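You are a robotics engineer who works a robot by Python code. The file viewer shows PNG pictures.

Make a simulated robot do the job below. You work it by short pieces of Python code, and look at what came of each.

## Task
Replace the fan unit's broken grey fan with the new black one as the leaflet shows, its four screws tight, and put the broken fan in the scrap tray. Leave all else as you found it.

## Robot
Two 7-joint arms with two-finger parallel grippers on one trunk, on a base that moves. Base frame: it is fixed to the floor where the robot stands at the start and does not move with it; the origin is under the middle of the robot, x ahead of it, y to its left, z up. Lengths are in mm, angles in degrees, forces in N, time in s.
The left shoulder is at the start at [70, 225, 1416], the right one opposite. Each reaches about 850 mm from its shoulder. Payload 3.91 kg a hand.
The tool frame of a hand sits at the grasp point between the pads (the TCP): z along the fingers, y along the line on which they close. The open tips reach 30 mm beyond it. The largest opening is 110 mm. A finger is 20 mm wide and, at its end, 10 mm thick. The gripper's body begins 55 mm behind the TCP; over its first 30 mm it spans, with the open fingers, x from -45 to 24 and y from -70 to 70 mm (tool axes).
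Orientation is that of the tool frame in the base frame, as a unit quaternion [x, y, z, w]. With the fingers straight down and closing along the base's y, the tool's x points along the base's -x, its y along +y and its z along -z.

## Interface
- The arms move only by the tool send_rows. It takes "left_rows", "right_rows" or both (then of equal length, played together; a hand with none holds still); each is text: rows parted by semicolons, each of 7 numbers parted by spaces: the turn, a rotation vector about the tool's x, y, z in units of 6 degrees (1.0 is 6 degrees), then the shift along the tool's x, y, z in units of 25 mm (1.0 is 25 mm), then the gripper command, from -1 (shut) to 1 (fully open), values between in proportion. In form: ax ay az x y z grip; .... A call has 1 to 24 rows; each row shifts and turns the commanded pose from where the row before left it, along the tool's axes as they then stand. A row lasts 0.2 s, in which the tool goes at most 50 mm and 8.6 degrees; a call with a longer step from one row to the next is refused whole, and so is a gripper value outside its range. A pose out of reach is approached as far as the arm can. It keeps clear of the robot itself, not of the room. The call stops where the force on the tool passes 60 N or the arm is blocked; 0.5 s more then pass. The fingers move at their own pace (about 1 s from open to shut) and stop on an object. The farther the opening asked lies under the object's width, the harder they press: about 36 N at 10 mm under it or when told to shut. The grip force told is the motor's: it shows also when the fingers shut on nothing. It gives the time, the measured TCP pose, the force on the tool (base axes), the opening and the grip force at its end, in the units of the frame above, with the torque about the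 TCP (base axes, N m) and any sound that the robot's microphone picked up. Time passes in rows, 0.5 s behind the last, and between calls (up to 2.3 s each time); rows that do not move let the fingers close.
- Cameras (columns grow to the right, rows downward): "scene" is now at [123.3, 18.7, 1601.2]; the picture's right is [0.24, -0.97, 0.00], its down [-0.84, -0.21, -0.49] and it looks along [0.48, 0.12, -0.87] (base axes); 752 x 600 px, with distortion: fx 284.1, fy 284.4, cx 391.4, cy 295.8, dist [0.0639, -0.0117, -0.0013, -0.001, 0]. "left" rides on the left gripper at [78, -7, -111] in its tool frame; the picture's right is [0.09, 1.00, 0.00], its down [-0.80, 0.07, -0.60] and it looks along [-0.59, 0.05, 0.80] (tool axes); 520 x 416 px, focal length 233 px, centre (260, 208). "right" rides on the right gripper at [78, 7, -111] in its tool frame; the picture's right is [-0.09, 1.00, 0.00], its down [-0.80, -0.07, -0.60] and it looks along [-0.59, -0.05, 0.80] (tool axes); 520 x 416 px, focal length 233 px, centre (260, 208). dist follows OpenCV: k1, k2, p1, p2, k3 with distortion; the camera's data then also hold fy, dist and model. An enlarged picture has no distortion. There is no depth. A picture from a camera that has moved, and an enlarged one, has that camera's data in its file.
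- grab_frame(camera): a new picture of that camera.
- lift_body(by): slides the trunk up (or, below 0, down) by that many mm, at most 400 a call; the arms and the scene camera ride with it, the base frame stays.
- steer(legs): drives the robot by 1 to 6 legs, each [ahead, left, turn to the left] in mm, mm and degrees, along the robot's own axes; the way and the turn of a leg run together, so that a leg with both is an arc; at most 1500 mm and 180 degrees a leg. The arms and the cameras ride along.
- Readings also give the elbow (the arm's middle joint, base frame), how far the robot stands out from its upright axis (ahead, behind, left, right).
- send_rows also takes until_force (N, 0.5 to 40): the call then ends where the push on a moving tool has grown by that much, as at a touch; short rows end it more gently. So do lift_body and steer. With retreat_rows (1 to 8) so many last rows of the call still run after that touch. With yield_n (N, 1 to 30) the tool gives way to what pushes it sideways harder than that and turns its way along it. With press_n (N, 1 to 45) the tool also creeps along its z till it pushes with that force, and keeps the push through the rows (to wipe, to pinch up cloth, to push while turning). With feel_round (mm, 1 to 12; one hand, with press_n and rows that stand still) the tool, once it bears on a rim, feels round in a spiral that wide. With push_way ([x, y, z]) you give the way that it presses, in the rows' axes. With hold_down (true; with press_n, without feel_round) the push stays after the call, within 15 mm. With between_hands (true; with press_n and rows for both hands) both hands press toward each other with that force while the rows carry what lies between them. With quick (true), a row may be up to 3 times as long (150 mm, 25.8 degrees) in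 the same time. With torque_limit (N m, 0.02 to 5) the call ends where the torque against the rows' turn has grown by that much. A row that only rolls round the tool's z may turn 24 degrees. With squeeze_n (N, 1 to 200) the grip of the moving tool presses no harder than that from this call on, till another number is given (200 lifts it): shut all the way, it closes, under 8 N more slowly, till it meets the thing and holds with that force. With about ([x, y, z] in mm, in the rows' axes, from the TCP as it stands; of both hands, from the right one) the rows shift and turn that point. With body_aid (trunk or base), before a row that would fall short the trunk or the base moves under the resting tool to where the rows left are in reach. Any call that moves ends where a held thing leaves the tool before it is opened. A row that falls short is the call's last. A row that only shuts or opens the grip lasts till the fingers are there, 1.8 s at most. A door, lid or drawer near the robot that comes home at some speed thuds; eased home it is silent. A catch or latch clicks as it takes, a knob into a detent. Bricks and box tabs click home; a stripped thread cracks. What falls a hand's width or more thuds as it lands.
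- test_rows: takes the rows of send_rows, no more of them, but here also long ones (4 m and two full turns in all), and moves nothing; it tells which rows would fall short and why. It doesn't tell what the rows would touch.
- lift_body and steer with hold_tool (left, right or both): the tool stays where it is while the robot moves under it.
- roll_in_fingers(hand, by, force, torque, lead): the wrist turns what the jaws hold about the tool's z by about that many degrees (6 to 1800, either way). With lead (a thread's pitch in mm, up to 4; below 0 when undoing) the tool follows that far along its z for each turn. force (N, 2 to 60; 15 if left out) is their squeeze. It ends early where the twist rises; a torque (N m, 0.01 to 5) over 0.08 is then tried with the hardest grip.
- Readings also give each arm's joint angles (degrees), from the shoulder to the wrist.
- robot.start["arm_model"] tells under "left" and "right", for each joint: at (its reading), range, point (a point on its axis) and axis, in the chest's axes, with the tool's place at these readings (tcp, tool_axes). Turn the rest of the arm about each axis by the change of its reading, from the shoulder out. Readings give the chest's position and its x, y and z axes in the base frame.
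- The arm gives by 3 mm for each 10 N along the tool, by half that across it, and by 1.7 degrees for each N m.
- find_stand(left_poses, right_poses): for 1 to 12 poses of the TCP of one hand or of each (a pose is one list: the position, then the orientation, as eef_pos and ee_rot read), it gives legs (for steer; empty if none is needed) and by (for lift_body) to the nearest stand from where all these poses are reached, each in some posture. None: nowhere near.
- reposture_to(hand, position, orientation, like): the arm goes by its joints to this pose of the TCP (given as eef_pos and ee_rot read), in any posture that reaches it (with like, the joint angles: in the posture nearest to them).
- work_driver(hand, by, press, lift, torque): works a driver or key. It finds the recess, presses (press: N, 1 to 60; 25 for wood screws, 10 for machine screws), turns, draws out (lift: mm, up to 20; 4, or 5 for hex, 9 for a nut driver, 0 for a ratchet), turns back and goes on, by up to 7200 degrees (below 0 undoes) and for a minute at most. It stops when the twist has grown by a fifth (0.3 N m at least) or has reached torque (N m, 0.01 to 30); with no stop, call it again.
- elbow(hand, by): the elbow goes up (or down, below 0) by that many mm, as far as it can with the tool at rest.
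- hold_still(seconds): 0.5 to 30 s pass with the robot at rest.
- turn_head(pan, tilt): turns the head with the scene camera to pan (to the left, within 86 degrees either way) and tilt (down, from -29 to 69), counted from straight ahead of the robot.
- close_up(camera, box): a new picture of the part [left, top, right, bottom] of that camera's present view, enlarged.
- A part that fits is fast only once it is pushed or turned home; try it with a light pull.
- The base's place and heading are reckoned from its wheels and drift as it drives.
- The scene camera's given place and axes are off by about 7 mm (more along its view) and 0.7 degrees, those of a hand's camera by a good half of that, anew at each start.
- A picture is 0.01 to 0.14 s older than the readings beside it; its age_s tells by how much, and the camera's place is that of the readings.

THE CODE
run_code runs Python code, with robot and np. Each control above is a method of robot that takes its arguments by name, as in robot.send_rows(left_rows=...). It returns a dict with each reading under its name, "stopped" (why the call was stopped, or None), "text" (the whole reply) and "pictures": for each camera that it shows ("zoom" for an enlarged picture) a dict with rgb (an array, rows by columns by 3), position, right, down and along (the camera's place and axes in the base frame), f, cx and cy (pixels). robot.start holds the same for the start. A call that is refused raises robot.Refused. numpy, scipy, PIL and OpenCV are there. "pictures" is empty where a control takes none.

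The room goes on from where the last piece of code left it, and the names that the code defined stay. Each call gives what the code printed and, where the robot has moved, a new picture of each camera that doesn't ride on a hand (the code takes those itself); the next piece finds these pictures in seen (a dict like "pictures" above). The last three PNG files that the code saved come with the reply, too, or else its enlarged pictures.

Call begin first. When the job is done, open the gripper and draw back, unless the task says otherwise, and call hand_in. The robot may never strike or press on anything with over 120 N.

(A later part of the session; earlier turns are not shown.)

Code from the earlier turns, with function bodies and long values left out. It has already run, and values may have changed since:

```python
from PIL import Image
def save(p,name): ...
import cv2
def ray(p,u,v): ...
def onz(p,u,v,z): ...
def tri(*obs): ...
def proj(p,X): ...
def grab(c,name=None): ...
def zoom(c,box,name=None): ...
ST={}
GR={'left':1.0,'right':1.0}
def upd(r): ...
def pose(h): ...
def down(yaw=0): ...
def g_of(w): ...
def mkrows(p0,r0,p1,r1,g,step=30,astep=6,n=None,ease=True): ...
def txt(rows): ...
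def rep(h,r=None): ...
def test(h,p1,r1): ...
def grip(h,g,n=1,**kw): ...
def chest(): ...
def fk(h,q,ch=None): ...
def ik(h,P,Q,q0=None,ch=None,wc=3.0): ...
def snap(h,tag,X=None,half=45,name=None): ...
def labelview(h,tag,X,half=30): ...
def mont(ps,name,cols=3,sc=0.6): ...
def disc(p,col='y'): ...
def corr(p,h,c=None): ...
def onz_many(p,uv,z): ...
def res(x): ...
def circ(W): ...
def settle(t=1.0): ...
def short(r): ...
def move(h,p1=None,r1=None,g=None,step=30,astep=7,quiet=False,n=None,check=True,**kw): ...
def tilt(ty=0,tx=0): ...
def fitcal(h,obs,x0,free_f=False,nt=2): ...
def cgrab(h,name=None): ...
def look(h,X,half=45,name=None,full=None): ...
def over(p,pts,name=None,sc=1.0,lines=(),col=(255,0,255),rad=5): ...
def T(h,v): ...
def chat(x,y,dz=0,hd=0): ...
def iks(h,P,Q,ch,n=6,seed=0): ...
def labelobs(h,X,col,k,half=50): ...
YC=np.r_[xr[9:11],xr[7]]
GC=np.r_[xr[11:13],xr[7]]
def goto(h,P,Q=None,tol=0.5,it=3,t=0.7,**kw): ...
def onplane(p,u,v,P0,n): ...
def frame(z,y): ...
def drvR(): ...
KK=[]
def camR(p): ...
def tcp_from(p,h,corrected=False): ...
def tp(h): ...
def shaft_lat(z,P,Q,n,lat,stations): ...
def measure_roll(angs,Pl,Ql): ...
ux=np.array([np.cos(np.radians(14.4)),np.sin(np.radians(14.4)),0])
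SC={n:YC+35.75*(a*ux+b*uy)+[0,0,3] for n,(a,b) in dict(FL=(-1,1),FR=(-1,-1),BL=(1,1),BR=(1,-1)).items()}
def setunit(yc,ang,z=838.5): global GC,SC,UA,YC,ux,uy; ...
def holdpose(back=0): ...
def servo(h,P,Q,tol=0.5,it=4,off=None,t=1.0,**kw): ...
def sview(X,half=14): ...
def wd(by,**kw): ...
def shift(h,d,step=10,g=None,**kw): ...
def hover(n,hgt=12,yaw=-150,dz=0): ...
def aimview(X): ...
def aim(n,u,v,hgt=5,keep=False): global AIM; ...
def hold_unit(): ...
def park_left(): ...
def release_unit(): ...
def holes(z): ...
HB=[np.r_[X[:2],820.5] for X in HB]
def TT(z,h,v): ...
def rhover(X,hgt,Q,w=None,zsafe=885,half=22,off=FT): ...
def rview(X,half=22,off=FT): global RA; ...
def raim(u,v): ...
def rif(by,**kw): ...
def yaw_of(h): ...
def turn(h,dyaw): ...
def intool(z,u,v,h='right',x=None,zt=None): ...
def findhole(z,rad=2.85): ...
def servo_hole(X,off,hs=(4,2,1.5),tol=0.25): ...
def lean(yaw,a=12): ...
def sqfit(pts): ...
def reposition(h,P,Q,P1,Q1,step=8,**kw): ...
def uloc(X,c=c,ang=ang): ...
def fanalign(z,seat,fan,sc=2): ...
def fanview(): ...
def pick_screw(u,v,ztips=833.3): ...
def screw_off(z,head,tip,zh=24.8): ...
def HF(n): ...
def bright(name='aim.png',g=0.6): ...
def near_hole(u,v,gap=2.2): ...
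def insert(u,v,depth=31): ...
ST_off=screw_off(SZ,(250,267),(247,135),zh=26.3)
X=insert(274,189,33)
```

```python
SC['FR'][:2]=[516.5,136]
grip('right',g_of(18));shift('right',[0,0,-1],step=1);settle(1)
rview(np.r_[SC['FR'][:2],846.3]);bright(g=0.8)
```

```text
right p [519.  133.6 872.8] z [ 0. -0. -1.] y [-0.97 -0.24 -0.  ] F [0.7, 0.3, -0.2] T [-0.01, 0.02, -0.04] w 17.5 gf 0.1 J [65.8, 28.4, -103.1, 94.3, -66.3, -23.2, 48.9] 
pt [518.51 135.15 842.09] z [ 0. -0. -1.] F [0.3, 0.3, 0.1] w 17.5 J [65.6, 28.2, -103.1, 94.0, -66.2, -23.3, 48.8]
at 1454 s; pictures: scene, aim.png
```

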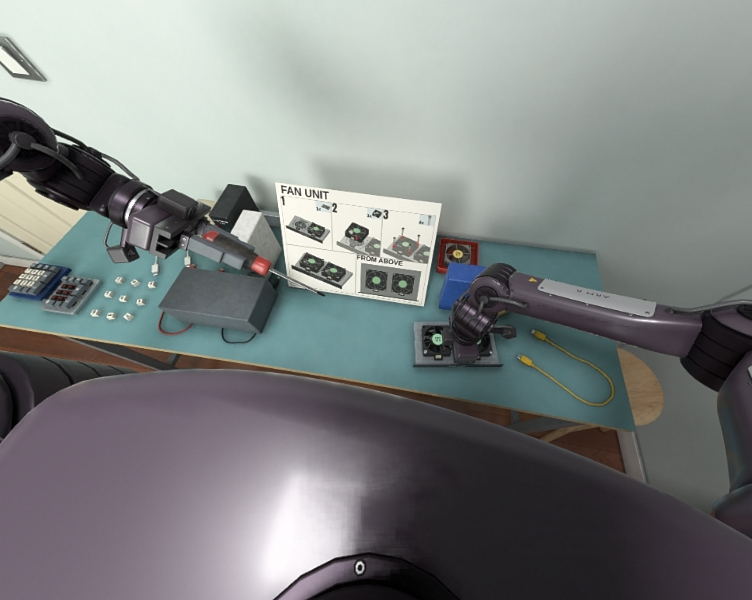

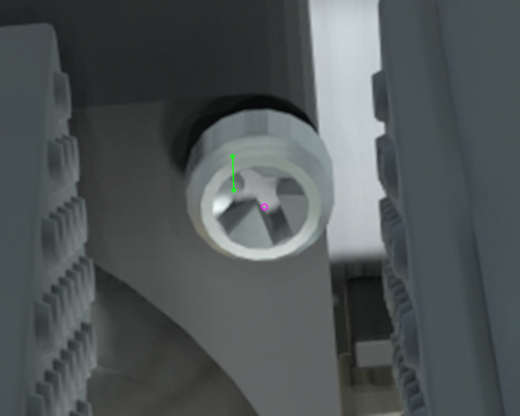

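```python
RA['tip'][:2]+= (onz(RA,260,205,846.3)-RA['tip'])[:2]*0.2
X=raim(260,205);rview(np.r_[SC['FR'][:2],846.3]);a1=np.array(Image.open('aim.png'))
r=rif(720,force=12,lead=0.8)
GR['right']=g_of(ST['right_gripper_width']);settle(0.7);print(yaw_of('right'))
rview(np.r_[SC['FR'][:2],844.7]);mont([a1,np.array(Image.open('aim.png'))],'aim.png',cols=2,sc=1);bright(g=0.8)
```

```text
seen [516.79 135.9  846.3 ] delta [-1.37  0.6   4.21]
pt [516.63 135.38 843.07] z [ 0. -0. -1.] F [0.1, 0.3, -0.2] w 17.5 J [65.6, 28.2, -103.1, 94.4, -66.3, -23.4, 49.1]
t 1500.8 tips [515.71 136.48 841.9 ] F [0.7, 0.6, 0.1] w 14.8 gf 0.0 J [46.8, 29.0, -78.1, 91.5, -78.6, -37.8, 40.7] | ['fingers rolled: 720.0', 'strokes: 6'] None
103.3945482131288
pt [516.91 137.04 842.67] z [ 0.01 -0.01 -1.  ] F [-0.6, 0.0, 0.2] w 14.8 J [46.8, 29.0, -78.1, 91.5, -78.6, -37.8, 40.7]
at 1502 s; pictures: scene, aim.png
```

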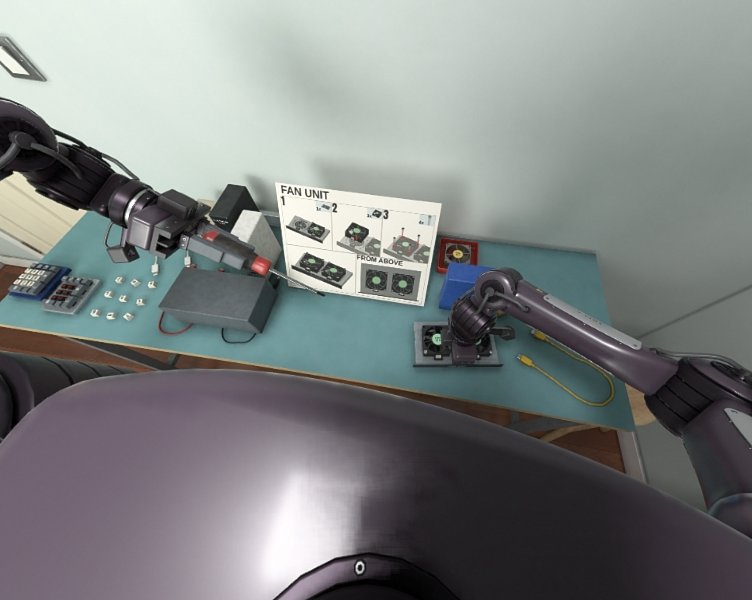

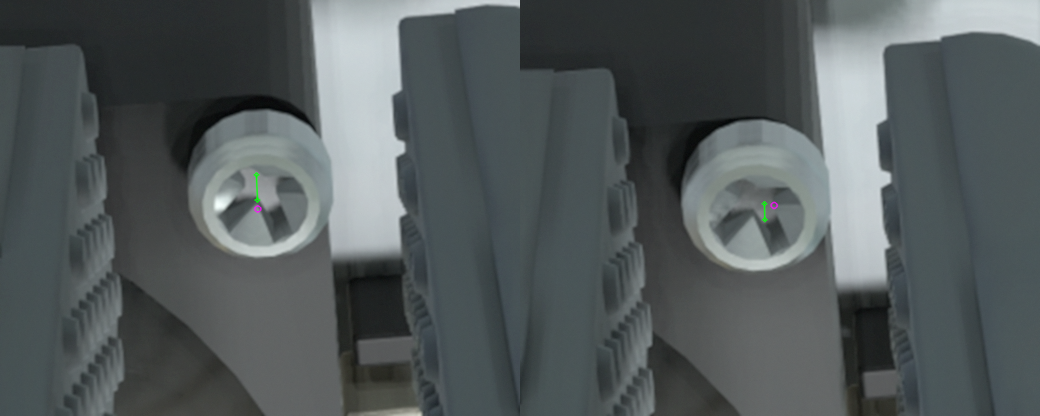

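```python
shift('right',[0,0,50],g=g_of(20))
move('right',[560,20,925],down(100),quiet=True)
move('right',[620,-45,925],down(100),quiet=True)
move('right',[700,-30,915],down(100),quiet=True)
rhover(HB[1]+[0,0,17.3],8,down(100),w=20,zsafe=860,half=26);
```

```text
pt [709.78  -6.16 843.66] z [-0. -0. -1.] F [0.1, -0.7, 0.1] w 19.5 J [68.8, 23.2, -96.7, 45.7, -65.6, -3.7, 12.2]
at 1511 s; pictures: scene, aim.png
```

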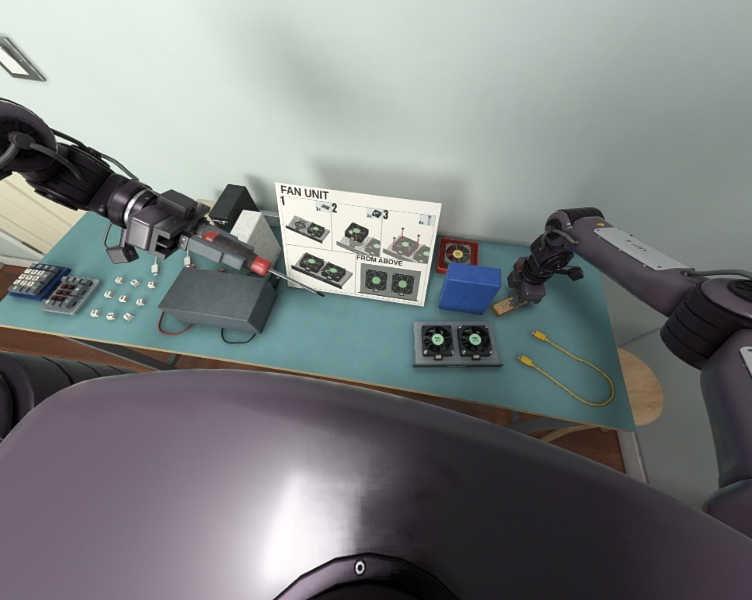

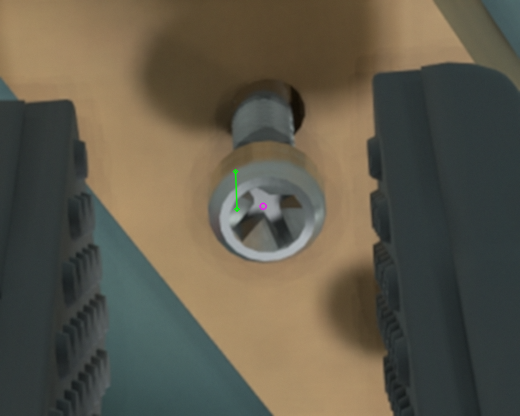

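```python
SZ=pick_screw(267,218,833.5)
```

```text
seen [707.02  -2.43 837.8 ] delta [-2.76  3.73 -5.86]
pt [706.27  -2.74 833.23] z [ 0. -0. -1.] F [-0.5, 1.0, -0.2] w 19.5 J [67.8, 22.4, -96.8, 44.9, -64.6, -4.0, 12.2]
right p [706.5  -2.2 862.6] z [ 0. -0. -1.] y [-0.98 -0.18 -0.  ] F [-0.3, 1.3, 0.6] T [0.02, 0.01, -0.01] w 8.1 gf 18.8 J [67.8, 22.4, -96.8, 45.0, -64.4, -4.2, 12.2] 
right p [706.5  -2.1 862.5] z [ 0. -0. -1.] y [-0.98 -0.18 -0.  ] F [-0.1, -0.5, 0.8] T [0.01, 0.02, 0.02] w 8.1 gf 18.7 J [67.8, 22.5, -96.8, 45.0, -64.4, -4.2, 12.2] 
right p [706.3 -17.2 924. ] z [ 0.   -0.01 -1.  ] y [-0.98 -0.18 -0.  ] F [0.1, -0.7, 0.1] T [0.0, 0.01, -0.03] w 8.1 gf 18.8 J [72.9, 29.9, -93.8, 56.3, -71.2, -5.8, 15.3]
at 1522 s; pictures: scene, aim.png
```

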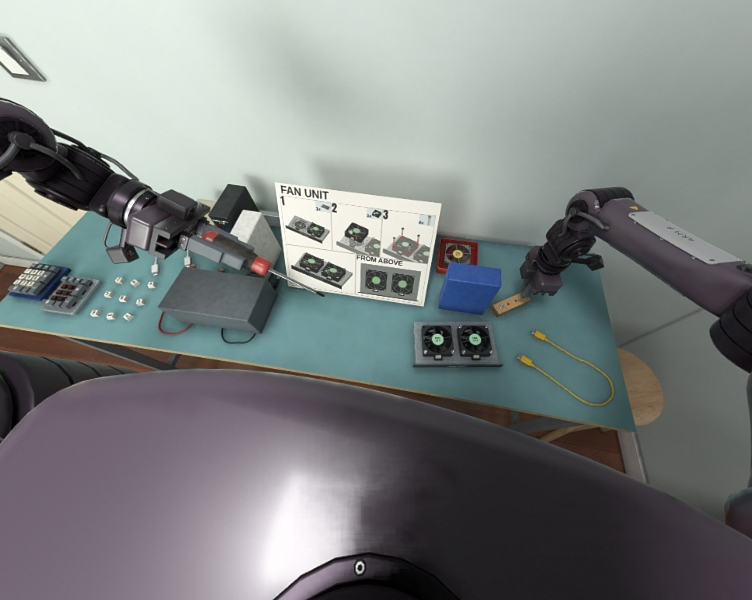

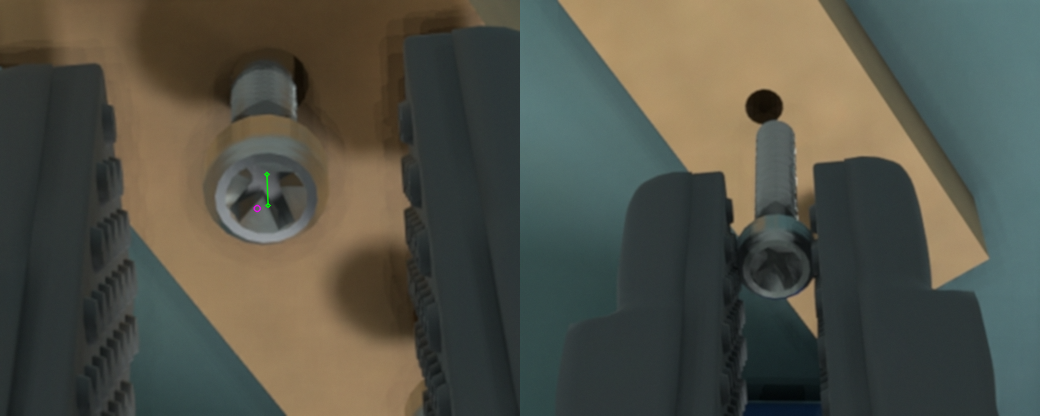

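```python
ST_off=screw_off(SZ,(257,270),(255,138),zh=25.5)
move('right',[620,-45,925],down(90),quiet=True)
move('right',[530,60,925],down(50),quiet=True)
move('right',[520,150,925],down(22),quiet=True)
rhover(HF('BL'),9,down(22),zsafe=858,off=ST_off);bright()
```

```text
head [-0.24 -0.2  25.5 ] tip [-0.46  0.14 59.7 ]
pt [569.48 224.09 848.23] z [-0.01 -0.   -1.  ] F [0.6, 0.2, -0.8] w 8.1 J [70.4, 10.8, -100.4, 78.2, -72.3, -15.9, 133.9]
at 1531 s; pictures: scene, aim.png
```

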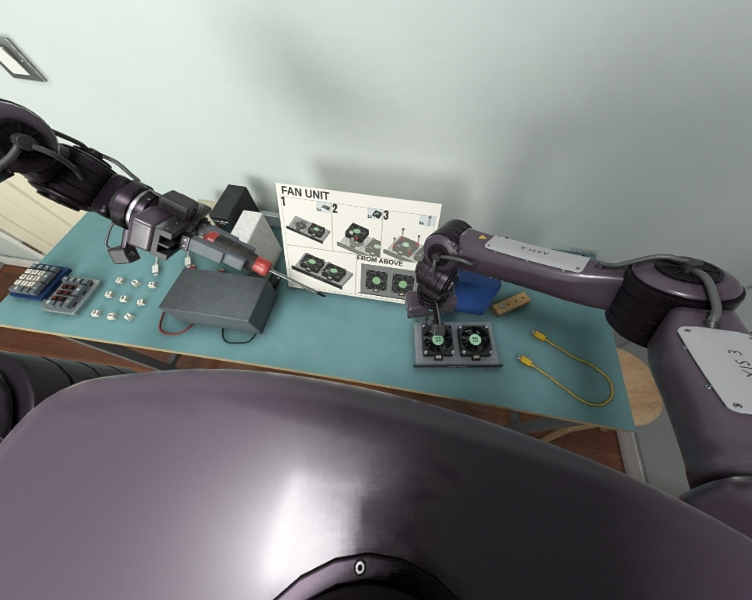

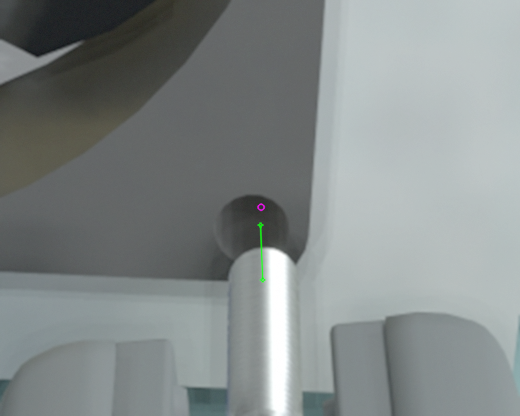

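```python
X=near_hole(252,228,gap=2.8)
```

```text
seen [569.88 223.53 838.5 ] delta [ 0.4  -0.55 -9.73]
pt [568.82 223.69 840.65] z [-0.01 -0.   -1.  ] F [-0.6, 0.3, -0.7] w 8.1 J [69.6, 10.5, -100.8, 77.1, -71.4, -16.2, 133.1]
at 1535 s; pictures: scene, aim.png
```

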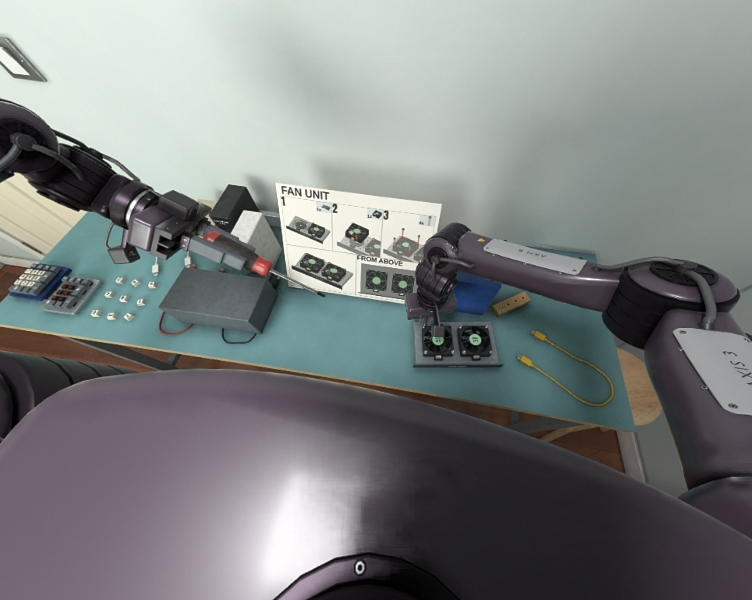

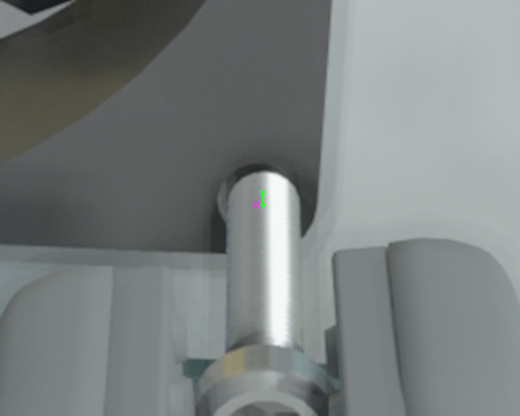

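```python
X=insert(257.5,198,32)
```

```text
seen [569.37 223.51 838.5 ] delta [ 0.55 -0.18 -2.15]
STOP stopped in row 24 (right hand): the force on the tool changed by as much as was asked; the
pt [568.54 224.06 810.19] z [-0.01 -0.   -1.  ] F [1.7, 1.4, -1.8] w 8.0 J [66.9, 9.3, -102.3, 72.9, -67.8, -17.0, 129.9]
tip z 811.7985052432773 810.1939876869503
at 1543 s; pictures: scene, aim.png
```

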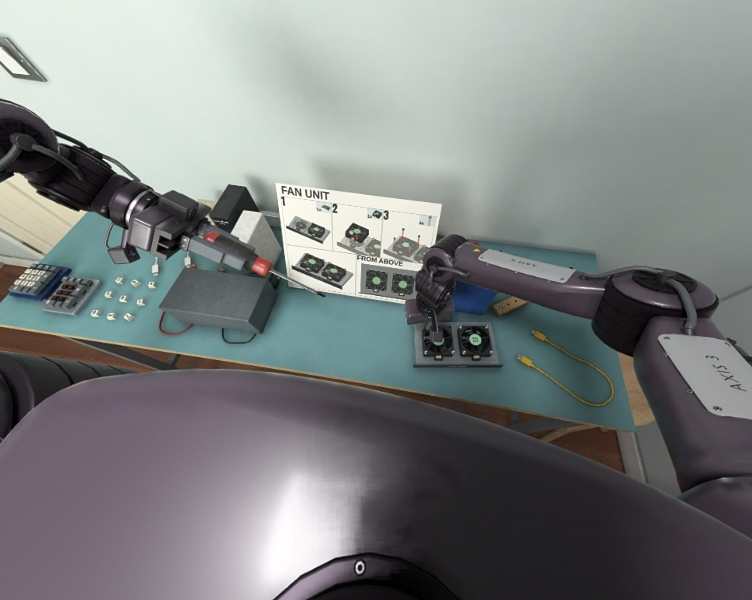

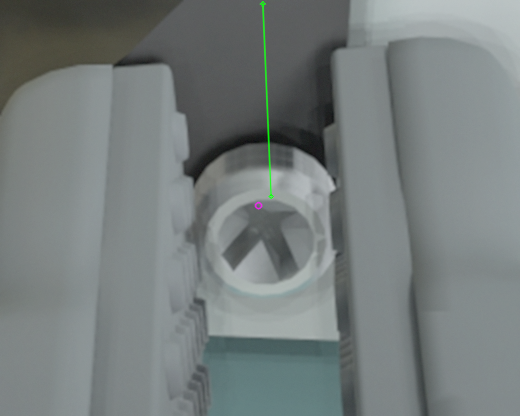

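```python
SC['BL'][:2]=[569,223.8]
grip('right',g_of(18));shift('right',[0,0,20],step=4);shift('right',[-20,0,30],g=g_of(20))
move('right',[520,110,925],lean(40),quiet=True)
move('right',[560,0,925],lean(90),quiet=True)
move('right',[620,-45,925],lean(100),quiet=True)
move('right',[690,-25,910],lean(98),quiet=True)
rhover(HB[0]+[0,0,17.3],8,lean(98),w=20,zsafe=860,half=26);
```

```text
right p [567.8 222.4 871.7] z [-0.01 -0.   -1.  ] y [-0.38  0.93 -0.  ] F [0.5, 0.0, 0.1] T [0.0, 0.04, 0.0] w 17.9 gf 0.1 J [66.9, 9.2, -102.3, 72.7, -67.9, -16.9, 130.0] 
pt [692.47  19.81 846.78] z [-0.03  0.2  -0.98] F [-0.4, 0.0, 1.2] w 20.1 J [76.6, 27.4, -115.9, 56.3, -50.9, 17.5, 26.3]
at 1557 s; pictures: scene, aim.png
```

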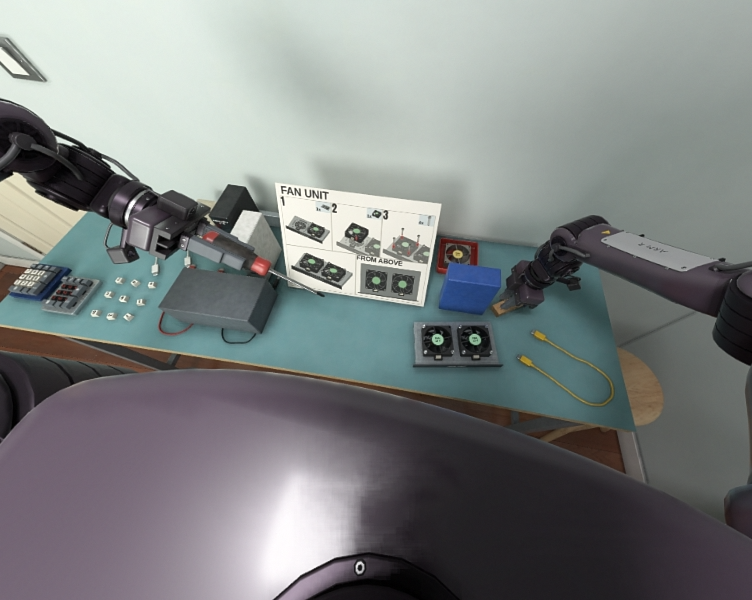

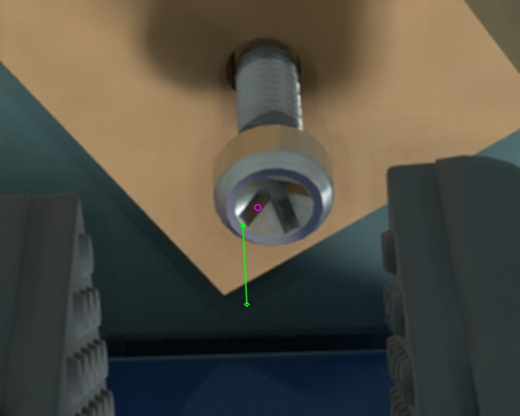

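```python
print('hole',onz(RA,263,68,820.5))
SZ=pick_screw(274,205,833.8)
```

```text
hole [690.47  17.77 820.5 ]
seen [690.3   17.78 837.8 ] delta [-2.17 -2.03 -8.98]
pt [691.11  16.78 835.33] z [-0.03  0.21 -0.98] F [0.1, 0.4, 0.0] w 20.1 J [75.2, 26.8, -116.1, 54.6, -50.0, 17.6, 25.6]
right p [690.2  11.6 865.4] z [-0.02  0.21 -0.98] y [-0.99 -0.13 -0.  ] F [-0.7, 0.4, 0.4] T [0.03, 0.02, -0.03] w 7.8 gf 15.6 J [75.2, 27.2, -115.7, 55.0, -49.9, 17.5, 25.8] 
right p [690.2  11.3 865.2] z [-0.02  0.21 -0.98] y [-0.99 -0.13 -0.  ] F [0.9, 0.7, 2.1] T [0.02, -0.03, 0.03] w 7.5 gf 28.3 J [75.1, 27.2, -115.8, 54.9, -49.9, 17.5, 25.8] 
right p [689.5  -4.5 925.3] z [-0.03  0.21 -0.98] y [-0.99 -0.13 -0.  ] F [-0.2, -0.4, 0.1] T [-0.01, 0.02, 0.01] w 7.5 gf 28.5 J [82.9, 34.1, -115.5, 65.5, -54.6, 17.0, 27.3]
at 1569 s; pictures: scene, aim.png
```

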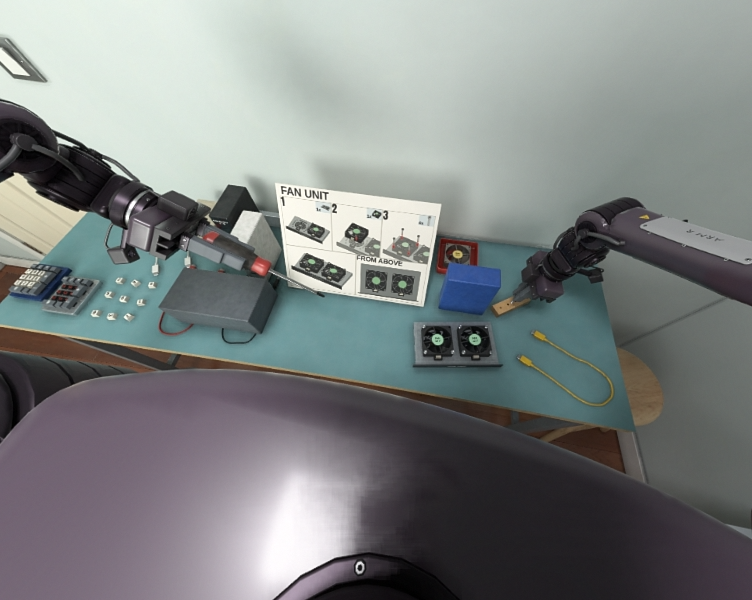

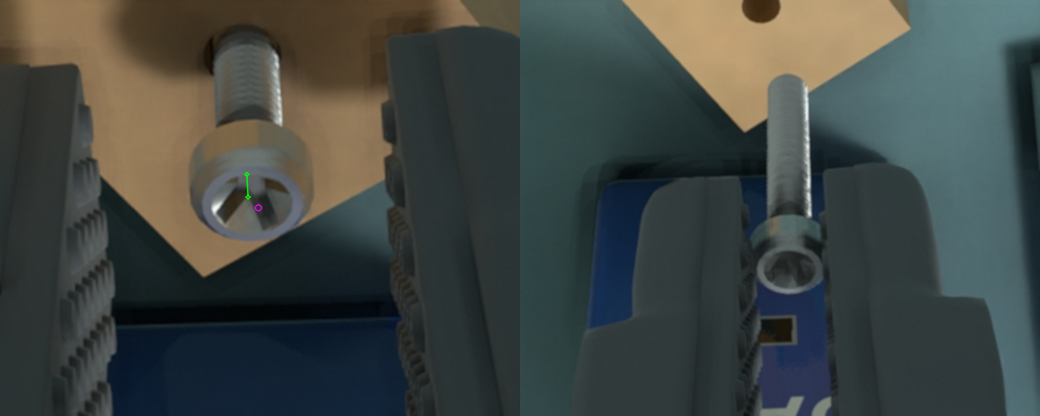

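```python
h_=intool(SZ,270,270,zt=27.2);t_=intool(SZ,268,90,zt=27.2+33.4);print(h_,t_,np.degrees(np.arctan2((t_-h_)[0],(t_-h_)[2])))
ST_off=t_;la=float(np.clip(np.degrees(np.arctan2((t_-h_)[0],(t_-h_)[2])),10,14))
move('right',[620,-50,925],lean(95),quiet=True)
move('right',[540,30,925],lean(55),quiet=True)
move('right',[530,120,925],lean(16),quiet=True)
rhover(HF('BR'),9,lean(14.5,la),zsafe=858,off=ST_off);bright()
```

```text
[-0.39 -0.19 27.2 ] [ 6.46  0.7  60.6 ] 11.587036170162316
pt [586.05 155.31 846.41] z [ 0.2   0.05 -0.98] F [0.2, 0.3, -0.1] w 7.5 J [69.2, 28.8, -101.4, 94.8, -61.0, -28.6, 135.6]
at 1578 s; pictures: scene, aim.png
```

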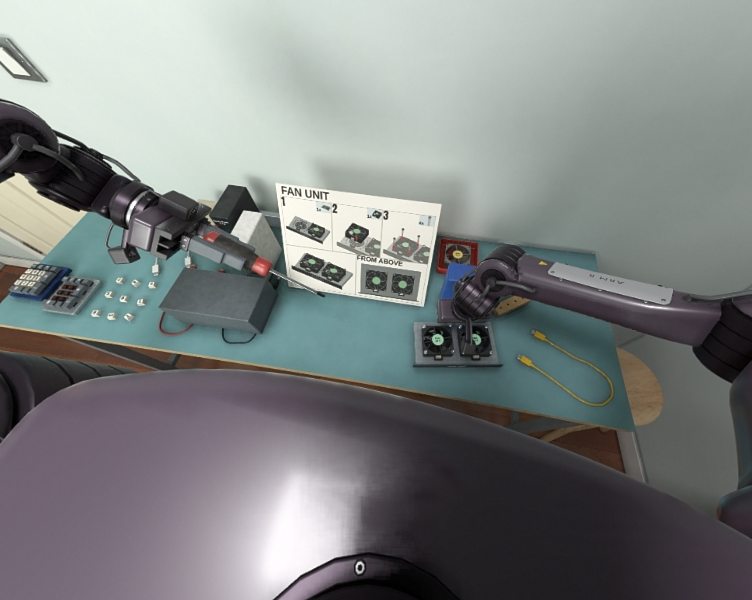

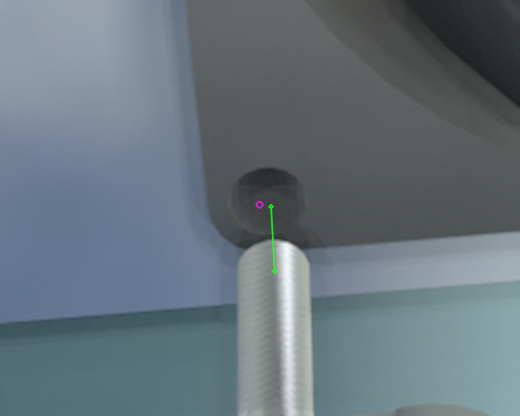

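```python
X=near_hole(268,201,gap=2.3)
```

```text
seen [585.63 155.04 838.5 ] delta [-0.42 -0.27 -7.91]
pt [586.48 154.8  841.31] z [ 0.2   0.05 -0.98] F [-0.5, 0.6, 0.0] w 7.5 J [68.7, 28.6, -101.6, 94.0, -60.3, -28.7, 134.9]
at 1582 s; pictures: scene, aim.png
```

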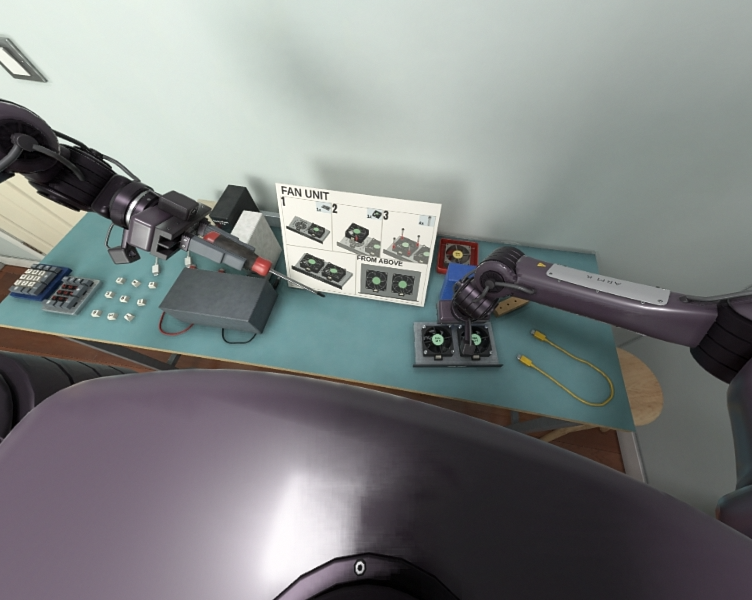

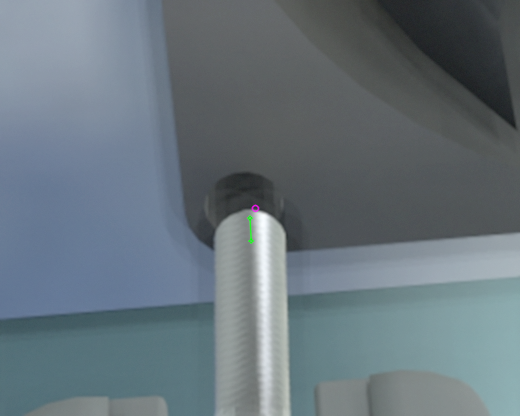

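```python
X=insert(245,207,32)
```

```text
seen [585.64 154.32 838.5 ] delta [-0.84 -0.49 -2.81]
STOP stopped in row 24 (right hand): the force on the tool changed by as much as was asked; the
pt [586.21 154.31 814.13] z [ 0.2   0.05 -0.98] F [1.1, -0.7, -0.7] w 7.6 J [66.7, 27.5, -104.1, 90.6, -55.5, -29.1, 132.0]
tip z 813.2337141453834 814.1323933226018
at 1590 s; pictures: scene, aim.png
```

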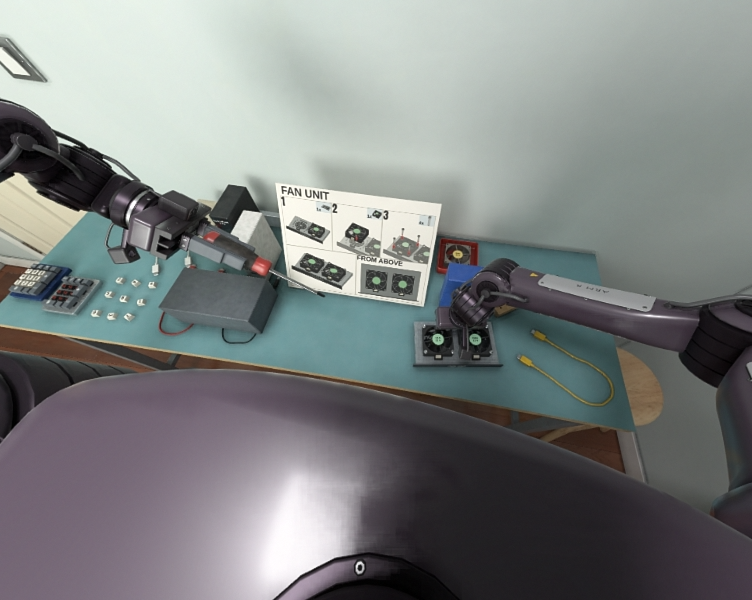

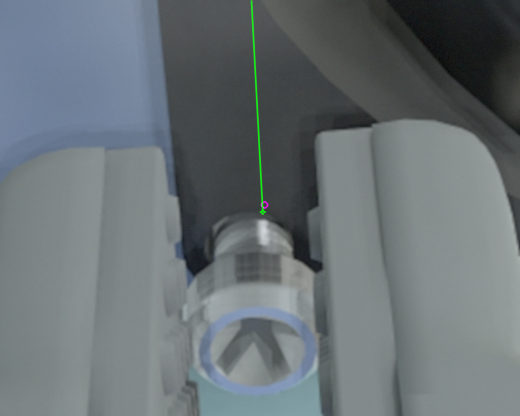

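```python
SC['BR'][:2]=[585.8,154.5]
grip('right',g_of(17));shift('right',[0,0,20],step=4);shift('right',[-25,0,35])
move('right',[540,60,930],lean(50),quiet=True)
move('right',[570,10,930],tilt(0,25)*down(100),quiet=True,g=g_of(98))
r=upd(robot.lift_body(by=75,hold_tool='both'));print(ST['trunk travel left (down, up)']);rep('right',r);rep('left')
setunit(np.mean([SC[n] for n in SC],0)[:2],14.4);print(YC)
Ph,Qf=holdpose(60);goto('right',Ph+[0,0,5],Qf,it=1,t=1.2)
za=look('right',YC,45);Image.fromarray(cv2.resize(za['rgb'],None,fx=2,fy=2,interpolation=cv2.INTER_CUBIC)).save('a.png')
```

```text
right p [578.6 151.7 873.7] z [ 0.19  0.05 -0.98] y [-0.25  0.97 -0.  ] F [-0.4, -0.8, 0.5] T [0.0, 0.01, 0.04] w 16.5 gf 0.0 J [66.7, 27.5, -104.0, 90.4, -55.6, -29.0, 132.0] 
[-935.0, 5.0]
right p [568.3  11.5 929.7] z [-0.01  0.42 -0.91] y [-0.98 -0.16 -0.06] F [0.1, 0.0, 0.7] T [0.0, -0.02, -0.03] w 97.6 gf 0.2 J [71.5, 50.8, -116.2, 86.4, -34.8, 11.6, 24.8] 
left p [ 470.8  560.7 1191.3] z [-0.   -0.86 -0.5 ] y [ 0.87  0.25 -0.43] F [-0.7, 0.3, -1.0] T [0.03, -0.04, -0.04] w 29.1 gf 35.8 J [93.1, 99.2, -107.3, 106.5, -65.6, 54.7, 42.6] 
[542.55 180.03 838.5 ]
right p [585.7  14.7 910.7] z [-0.12  0.48 -0.87] y [-0.97 -0.25 -0.01] F [0.2, -1.3, -0.3] T [0.02, -0.03, -0.04] w 97.6 gf 0.1 J [69.6, 42.4, -117.2, 72.1, -36.8, 25.3, 19.2]
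at 1602 s; pictures: scene, a.png
```

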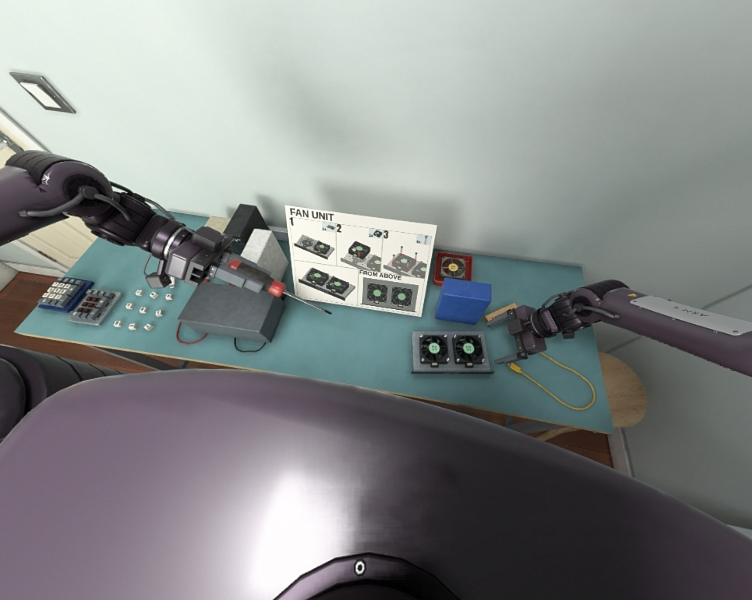

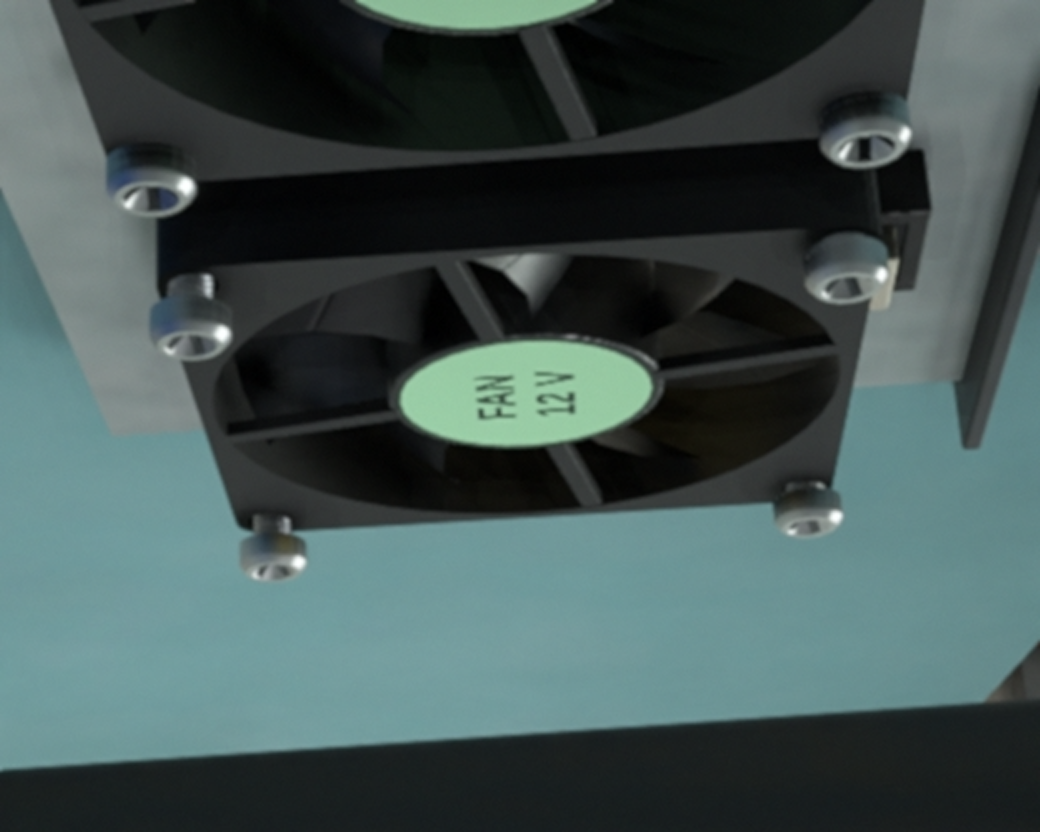

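```python
move('left',[470,480,1120],tilt(0,-35)*down(-80),quiet=True)
move('left',[490,340,1075],tilt(0,-10)*down(-110),quiet=True)
move('left',[530,220,1050],down(-130));settle(1)
hold_unit()
AIM=hover('BR',hgt=15,yaw=-130,dz=4.5)
```

```text
left p [ 528.9  216.9 1052. ] z [ 0.  0. -1.] y [ 0.77 -0.64  0.  ] F [-1.3, 0.2, -0.2] T [0.03, 0.05, -0.03] w 29.1 gf 35.7 J [86.1, 10.2, -109.9, 96.0, -69.8, -6.4, 46.0] 
right p [583.3  15.6 905.4] z [-0.12  0.48 -0.87] y [-0.97 -0.25  0.  ] F [0.7, 0.3, 1.0] T [-0.02, 0.01, -0.01] w 97.6 gf 0.0 J [68.0, 40.7, -117.3, 69.6, -36.1, 25.8, 19.1] 
Traceback (most recent call last):
  File "code138", line 4, in <module>
    hold_unit()
    ~~~~~~~~~^^
  File "code58", line 5, in hold_unit
    z=look('right',GC,35);c2,rr=circ(onz_many(z,disc(z,'g'),838.5));print('GC seen',c2-GC[:2],rr)
                                                ~~~~^^^^^^^
  File "code11", line 14, in disc
    c=best[1][:,0,:].astype(float)+0.5
      ~~~~^^^
TypeError: 'NoneType' object is not subscriptable
at 1612 s; pictures: scene, 1606_zoom.png
```

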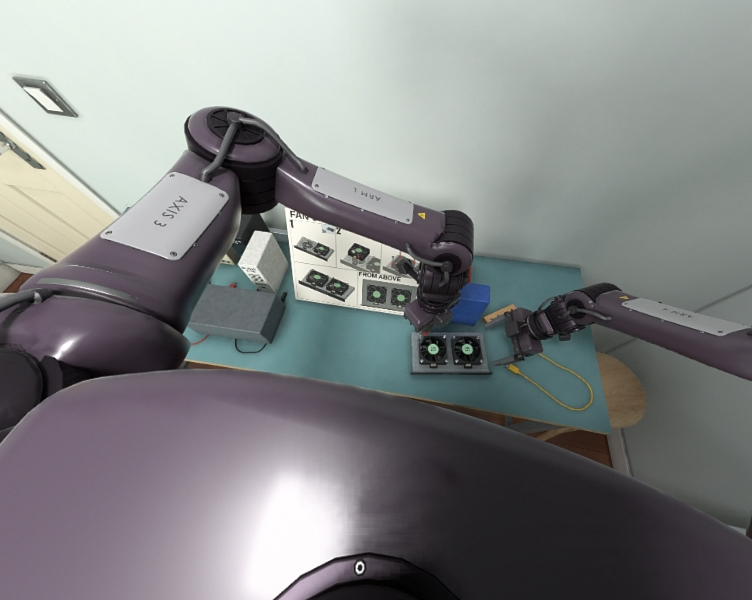

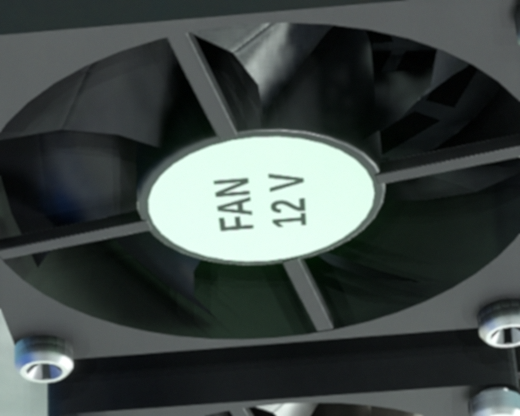

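```python
z=look('right',GC,35);c2=onz(z,261,199,838.5);print(c2-GC)
Ph,Qf=holdpose(60);Pf,Qf=holdpose(0);off=ux*((c2-GC)@ux);P,Q=tcp_from(z,'right',True)
shift('right',Ph+off-P,step=3)
r=shift('right',Pf-Ph,step=6,until_force=4)
assert not r['stopped']
grip('right',-1,squeeze_n=30);shift('right',[0,0,-2],step=1);settle(1);rep('right')
AIM=hover('BR',hgt=15,yaw=-130,dz=4.5)
```

```text
[ 0.27 -2.33  0.  ]
right p [576.7  42.6 851.8] z [-0.13  0.48 -0.87] y [-0.97 -0.25  0.01] F [-1.5, 1.3, -0.2] T [-0.05, -0.47, -0.4] w 80.3 gf 28.8 J [60.4, 32.6, -116.4, 59.5, -32.1, 26.1, 19.1] 
right p [576.7  42.6 851.8] z [-0.13  0.49 -0.86] y [-0.97 -0.25  0.  ] F [-2.8, -0.1, 6.1] T [-0.12, 0.2, -0.02] w 80.3 gf 28.2 J [60.3, 32.2, -116.4, 58.8, -32.2, 26.6, 19.0] 
tip [588.28 156.1  861.56] lean 0.34 F right [-3.1, 0.0, 5.8] J [82.8, -4.6, -110.9, 69.5, -68.4, 0.3, 36.1]
at 1623 s; pictures: scene, aim.png
```

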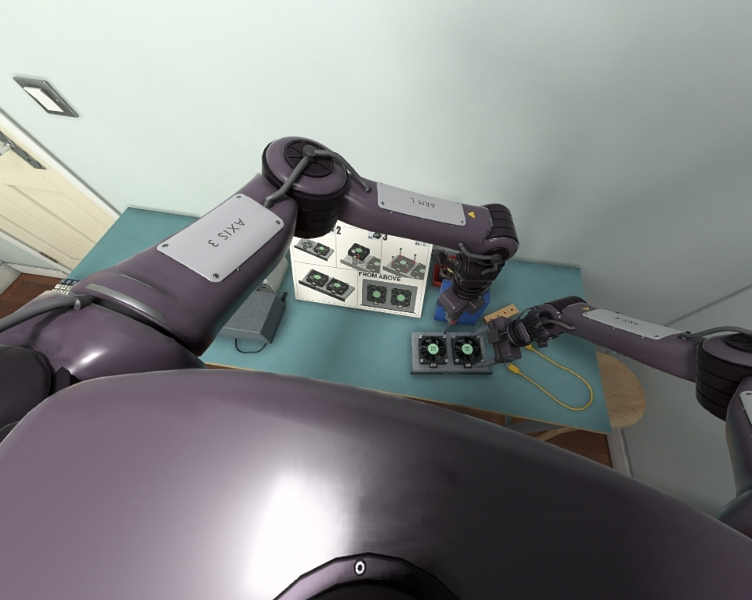

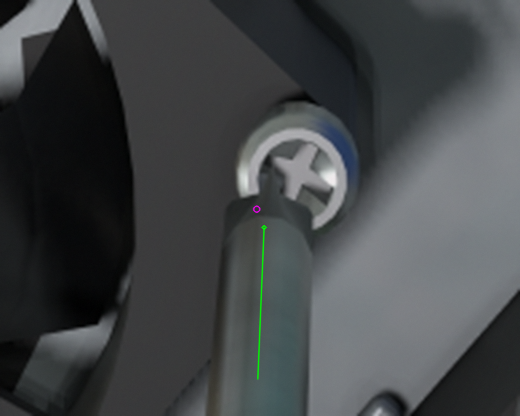

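```python
shift('left',[0,0,25]);shift('left',[-60,90,0]);settle(1)
old=KK[1][3]
f0=233.4;box=[260+(0-old['cx'])/old['f']*f0,208+(0-old['cy'])/old['f']*f0,260+(520-old['cx'])/old['f']*f0,208+(416-old['cy'])/old['f']*f0];print(box)
new=zoom('left',box);print(new['f'],new['cx'],new['cy'],old['cx'],old['cy'])
pn=grab('left');po=ims_old=None
mont([old,new],'a.png',cols=2,sc=1)
zz=zoom('left',[190,130,310,260],'b.png');print(zz['f'],zz['cx'],zz['cy'])
```

```text
[222.99249480866212, 98.98537525956688, 282.9984277662415, 146.99012162563037]
2022.6 320.7 944.7 320.7 944.7
746.8 292.0 249.6
at 1628 s; pictures: scene, a.png, b.png
```

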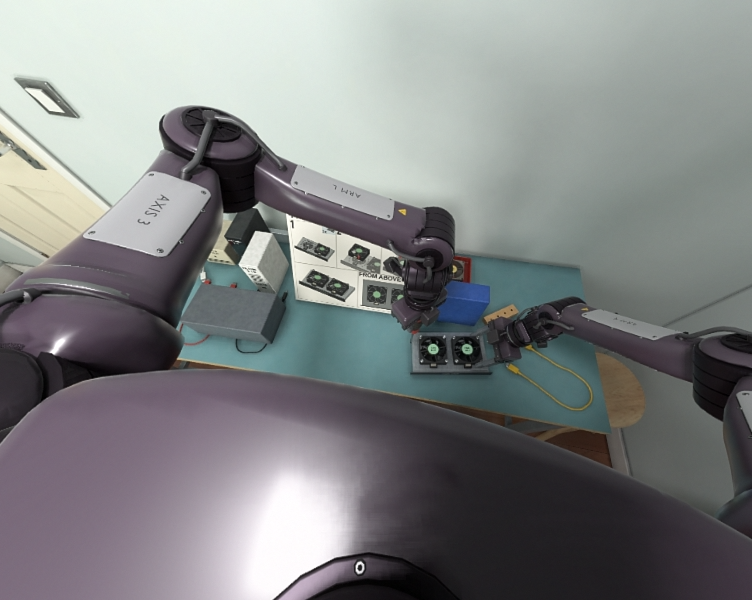

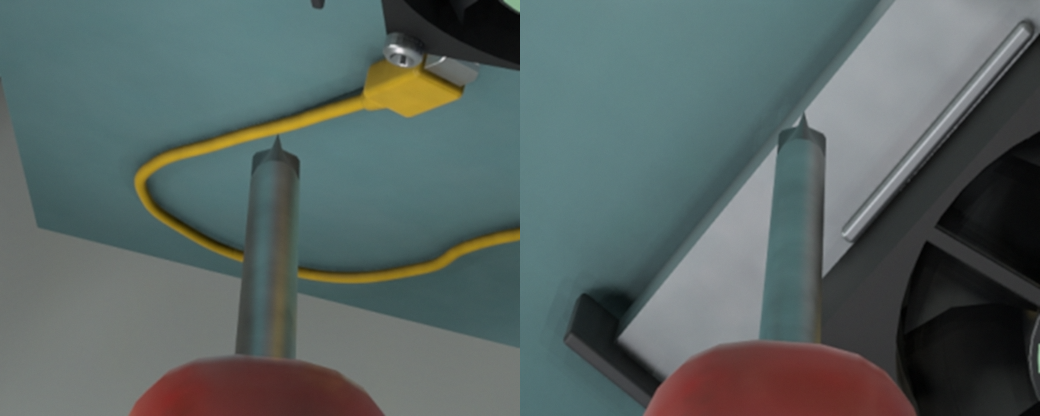

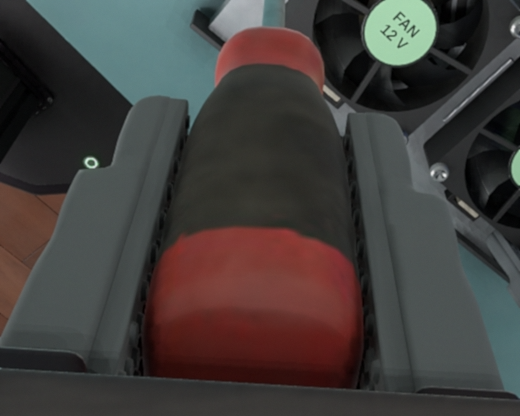

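```python
tipL=np.array([4.9,1.0,167.7])
AIM=hover('FL',hgt=12,yaw=-130,dz=3)
```

```text
tip [501.3  205.62 854.77] lean 0.16 F right [-2.6, -1.4, 5.9] J [81.8, 7.5, -110.3, 96.4, -69.3, -10.6, 49.2]
at 1632 s; pictures: scene, aim.png
```

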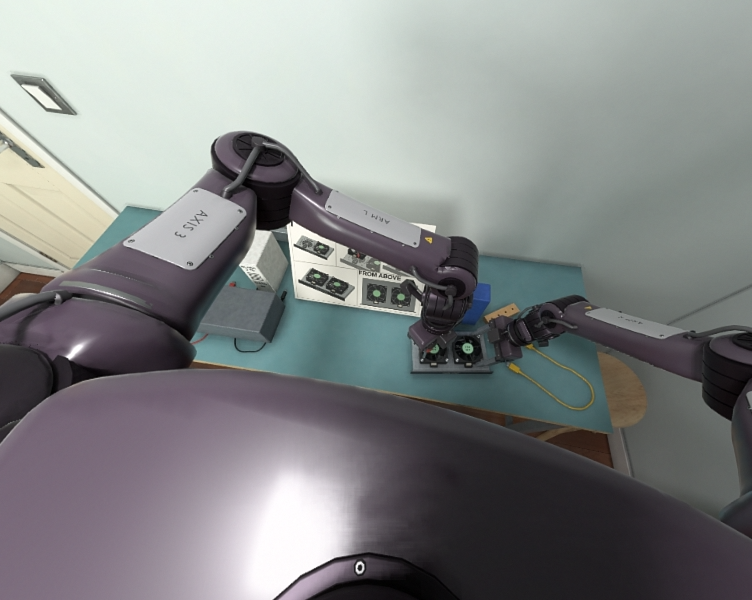

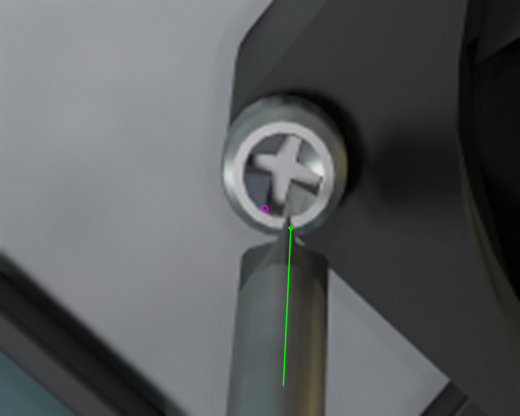

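```python
tipL=np.array([4.9,0.8,167.7]);AIM=aimview(AIM['X'])
X=aim('FL',283,175,hgt=4)
P,Q=pose('left')
rows=[[0,0,5/6,0,0,0,-1]]*2
upd(robot.send_rows(left_rows=txt(rows),about=[4.9,0.8,167.7]));settle(0.7)
r=shift('left',[0,0,-10],step=0.8,until_force=3);shift('left',[0,0,-0.7]);settle(0.7);rep('left');print(T('left',tipL))
a0=zoom('left',box)
grip('left',-1,n=3,squeeze_n=5);settle(0.7);rep('left')
r=upd(robot.send_rows(left_rows=txt([[0,0,0,0.75/25,0,0,-1]]*7)));settle(1);rep('left')
a1=zoom('left',box);mont([a0,a1],'a.png',cols=2,sc=1)
```

```text
tip [501.15 205.75 854.77] lean 0.16 F right [-2.6, -1.4, 5.9] J [81.8, 7.5, -110.3, 96.4, -69.3, -10.6, 49.2]
screw [501.43 206.83 844.8 ] delta [ 0.28  1.09 -5.97]
left p [ 495.   203.1 1009.3] z [ 0.01 -0.   -1.  ] y [ 0.65 -0.76  0.01] F [0.5, -0.7, 4.1] T [-0.03, -0.1, -0.03] w 29.1 gf 36.6 J [81.4, 6.7, -112.8, 95.3, -66.9, -11.3, 39.0] 
[500.43 205.38 841.63]
left p [ 496.3  204.  1008.5] z [-0. -0. -1.] y [ 0.65 -0.76  0.  ] F [-0.3, -0.6, 3.9] T [-0.07, -0.07, 0.0] w 29.6 gf 5.8 J [81.3, 7.0, -112.7, 95.2, -66.7, -10.9, 38.6] 
left p [ 496.3  203.9 1008.5] z [-0. -0. -1.] y [ 0.65 -0.76  0.  ] F [-0.7, 0.4, 3.6] T [-0.07, -0.05, -0.01] w 29.7 gf 5.6 J [81.3, 7.0, -112.7, 95.2, -66.7, -10.9, 38.6] 
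left p [ 500.3  206.9 1009.1] z [-0. -0. -1.] y [ 0.65 -0.76  0.  ] F [0.5, -0.8, 3.3] T [-0.13, 0.0, -0.03] w 29.7 gf 6.0 J [81.5, 7.7, -112.8, 95.1, -66.5, -10.7, 37.8]
at 1644 s; pictures: scene, aim.png, a.png
```

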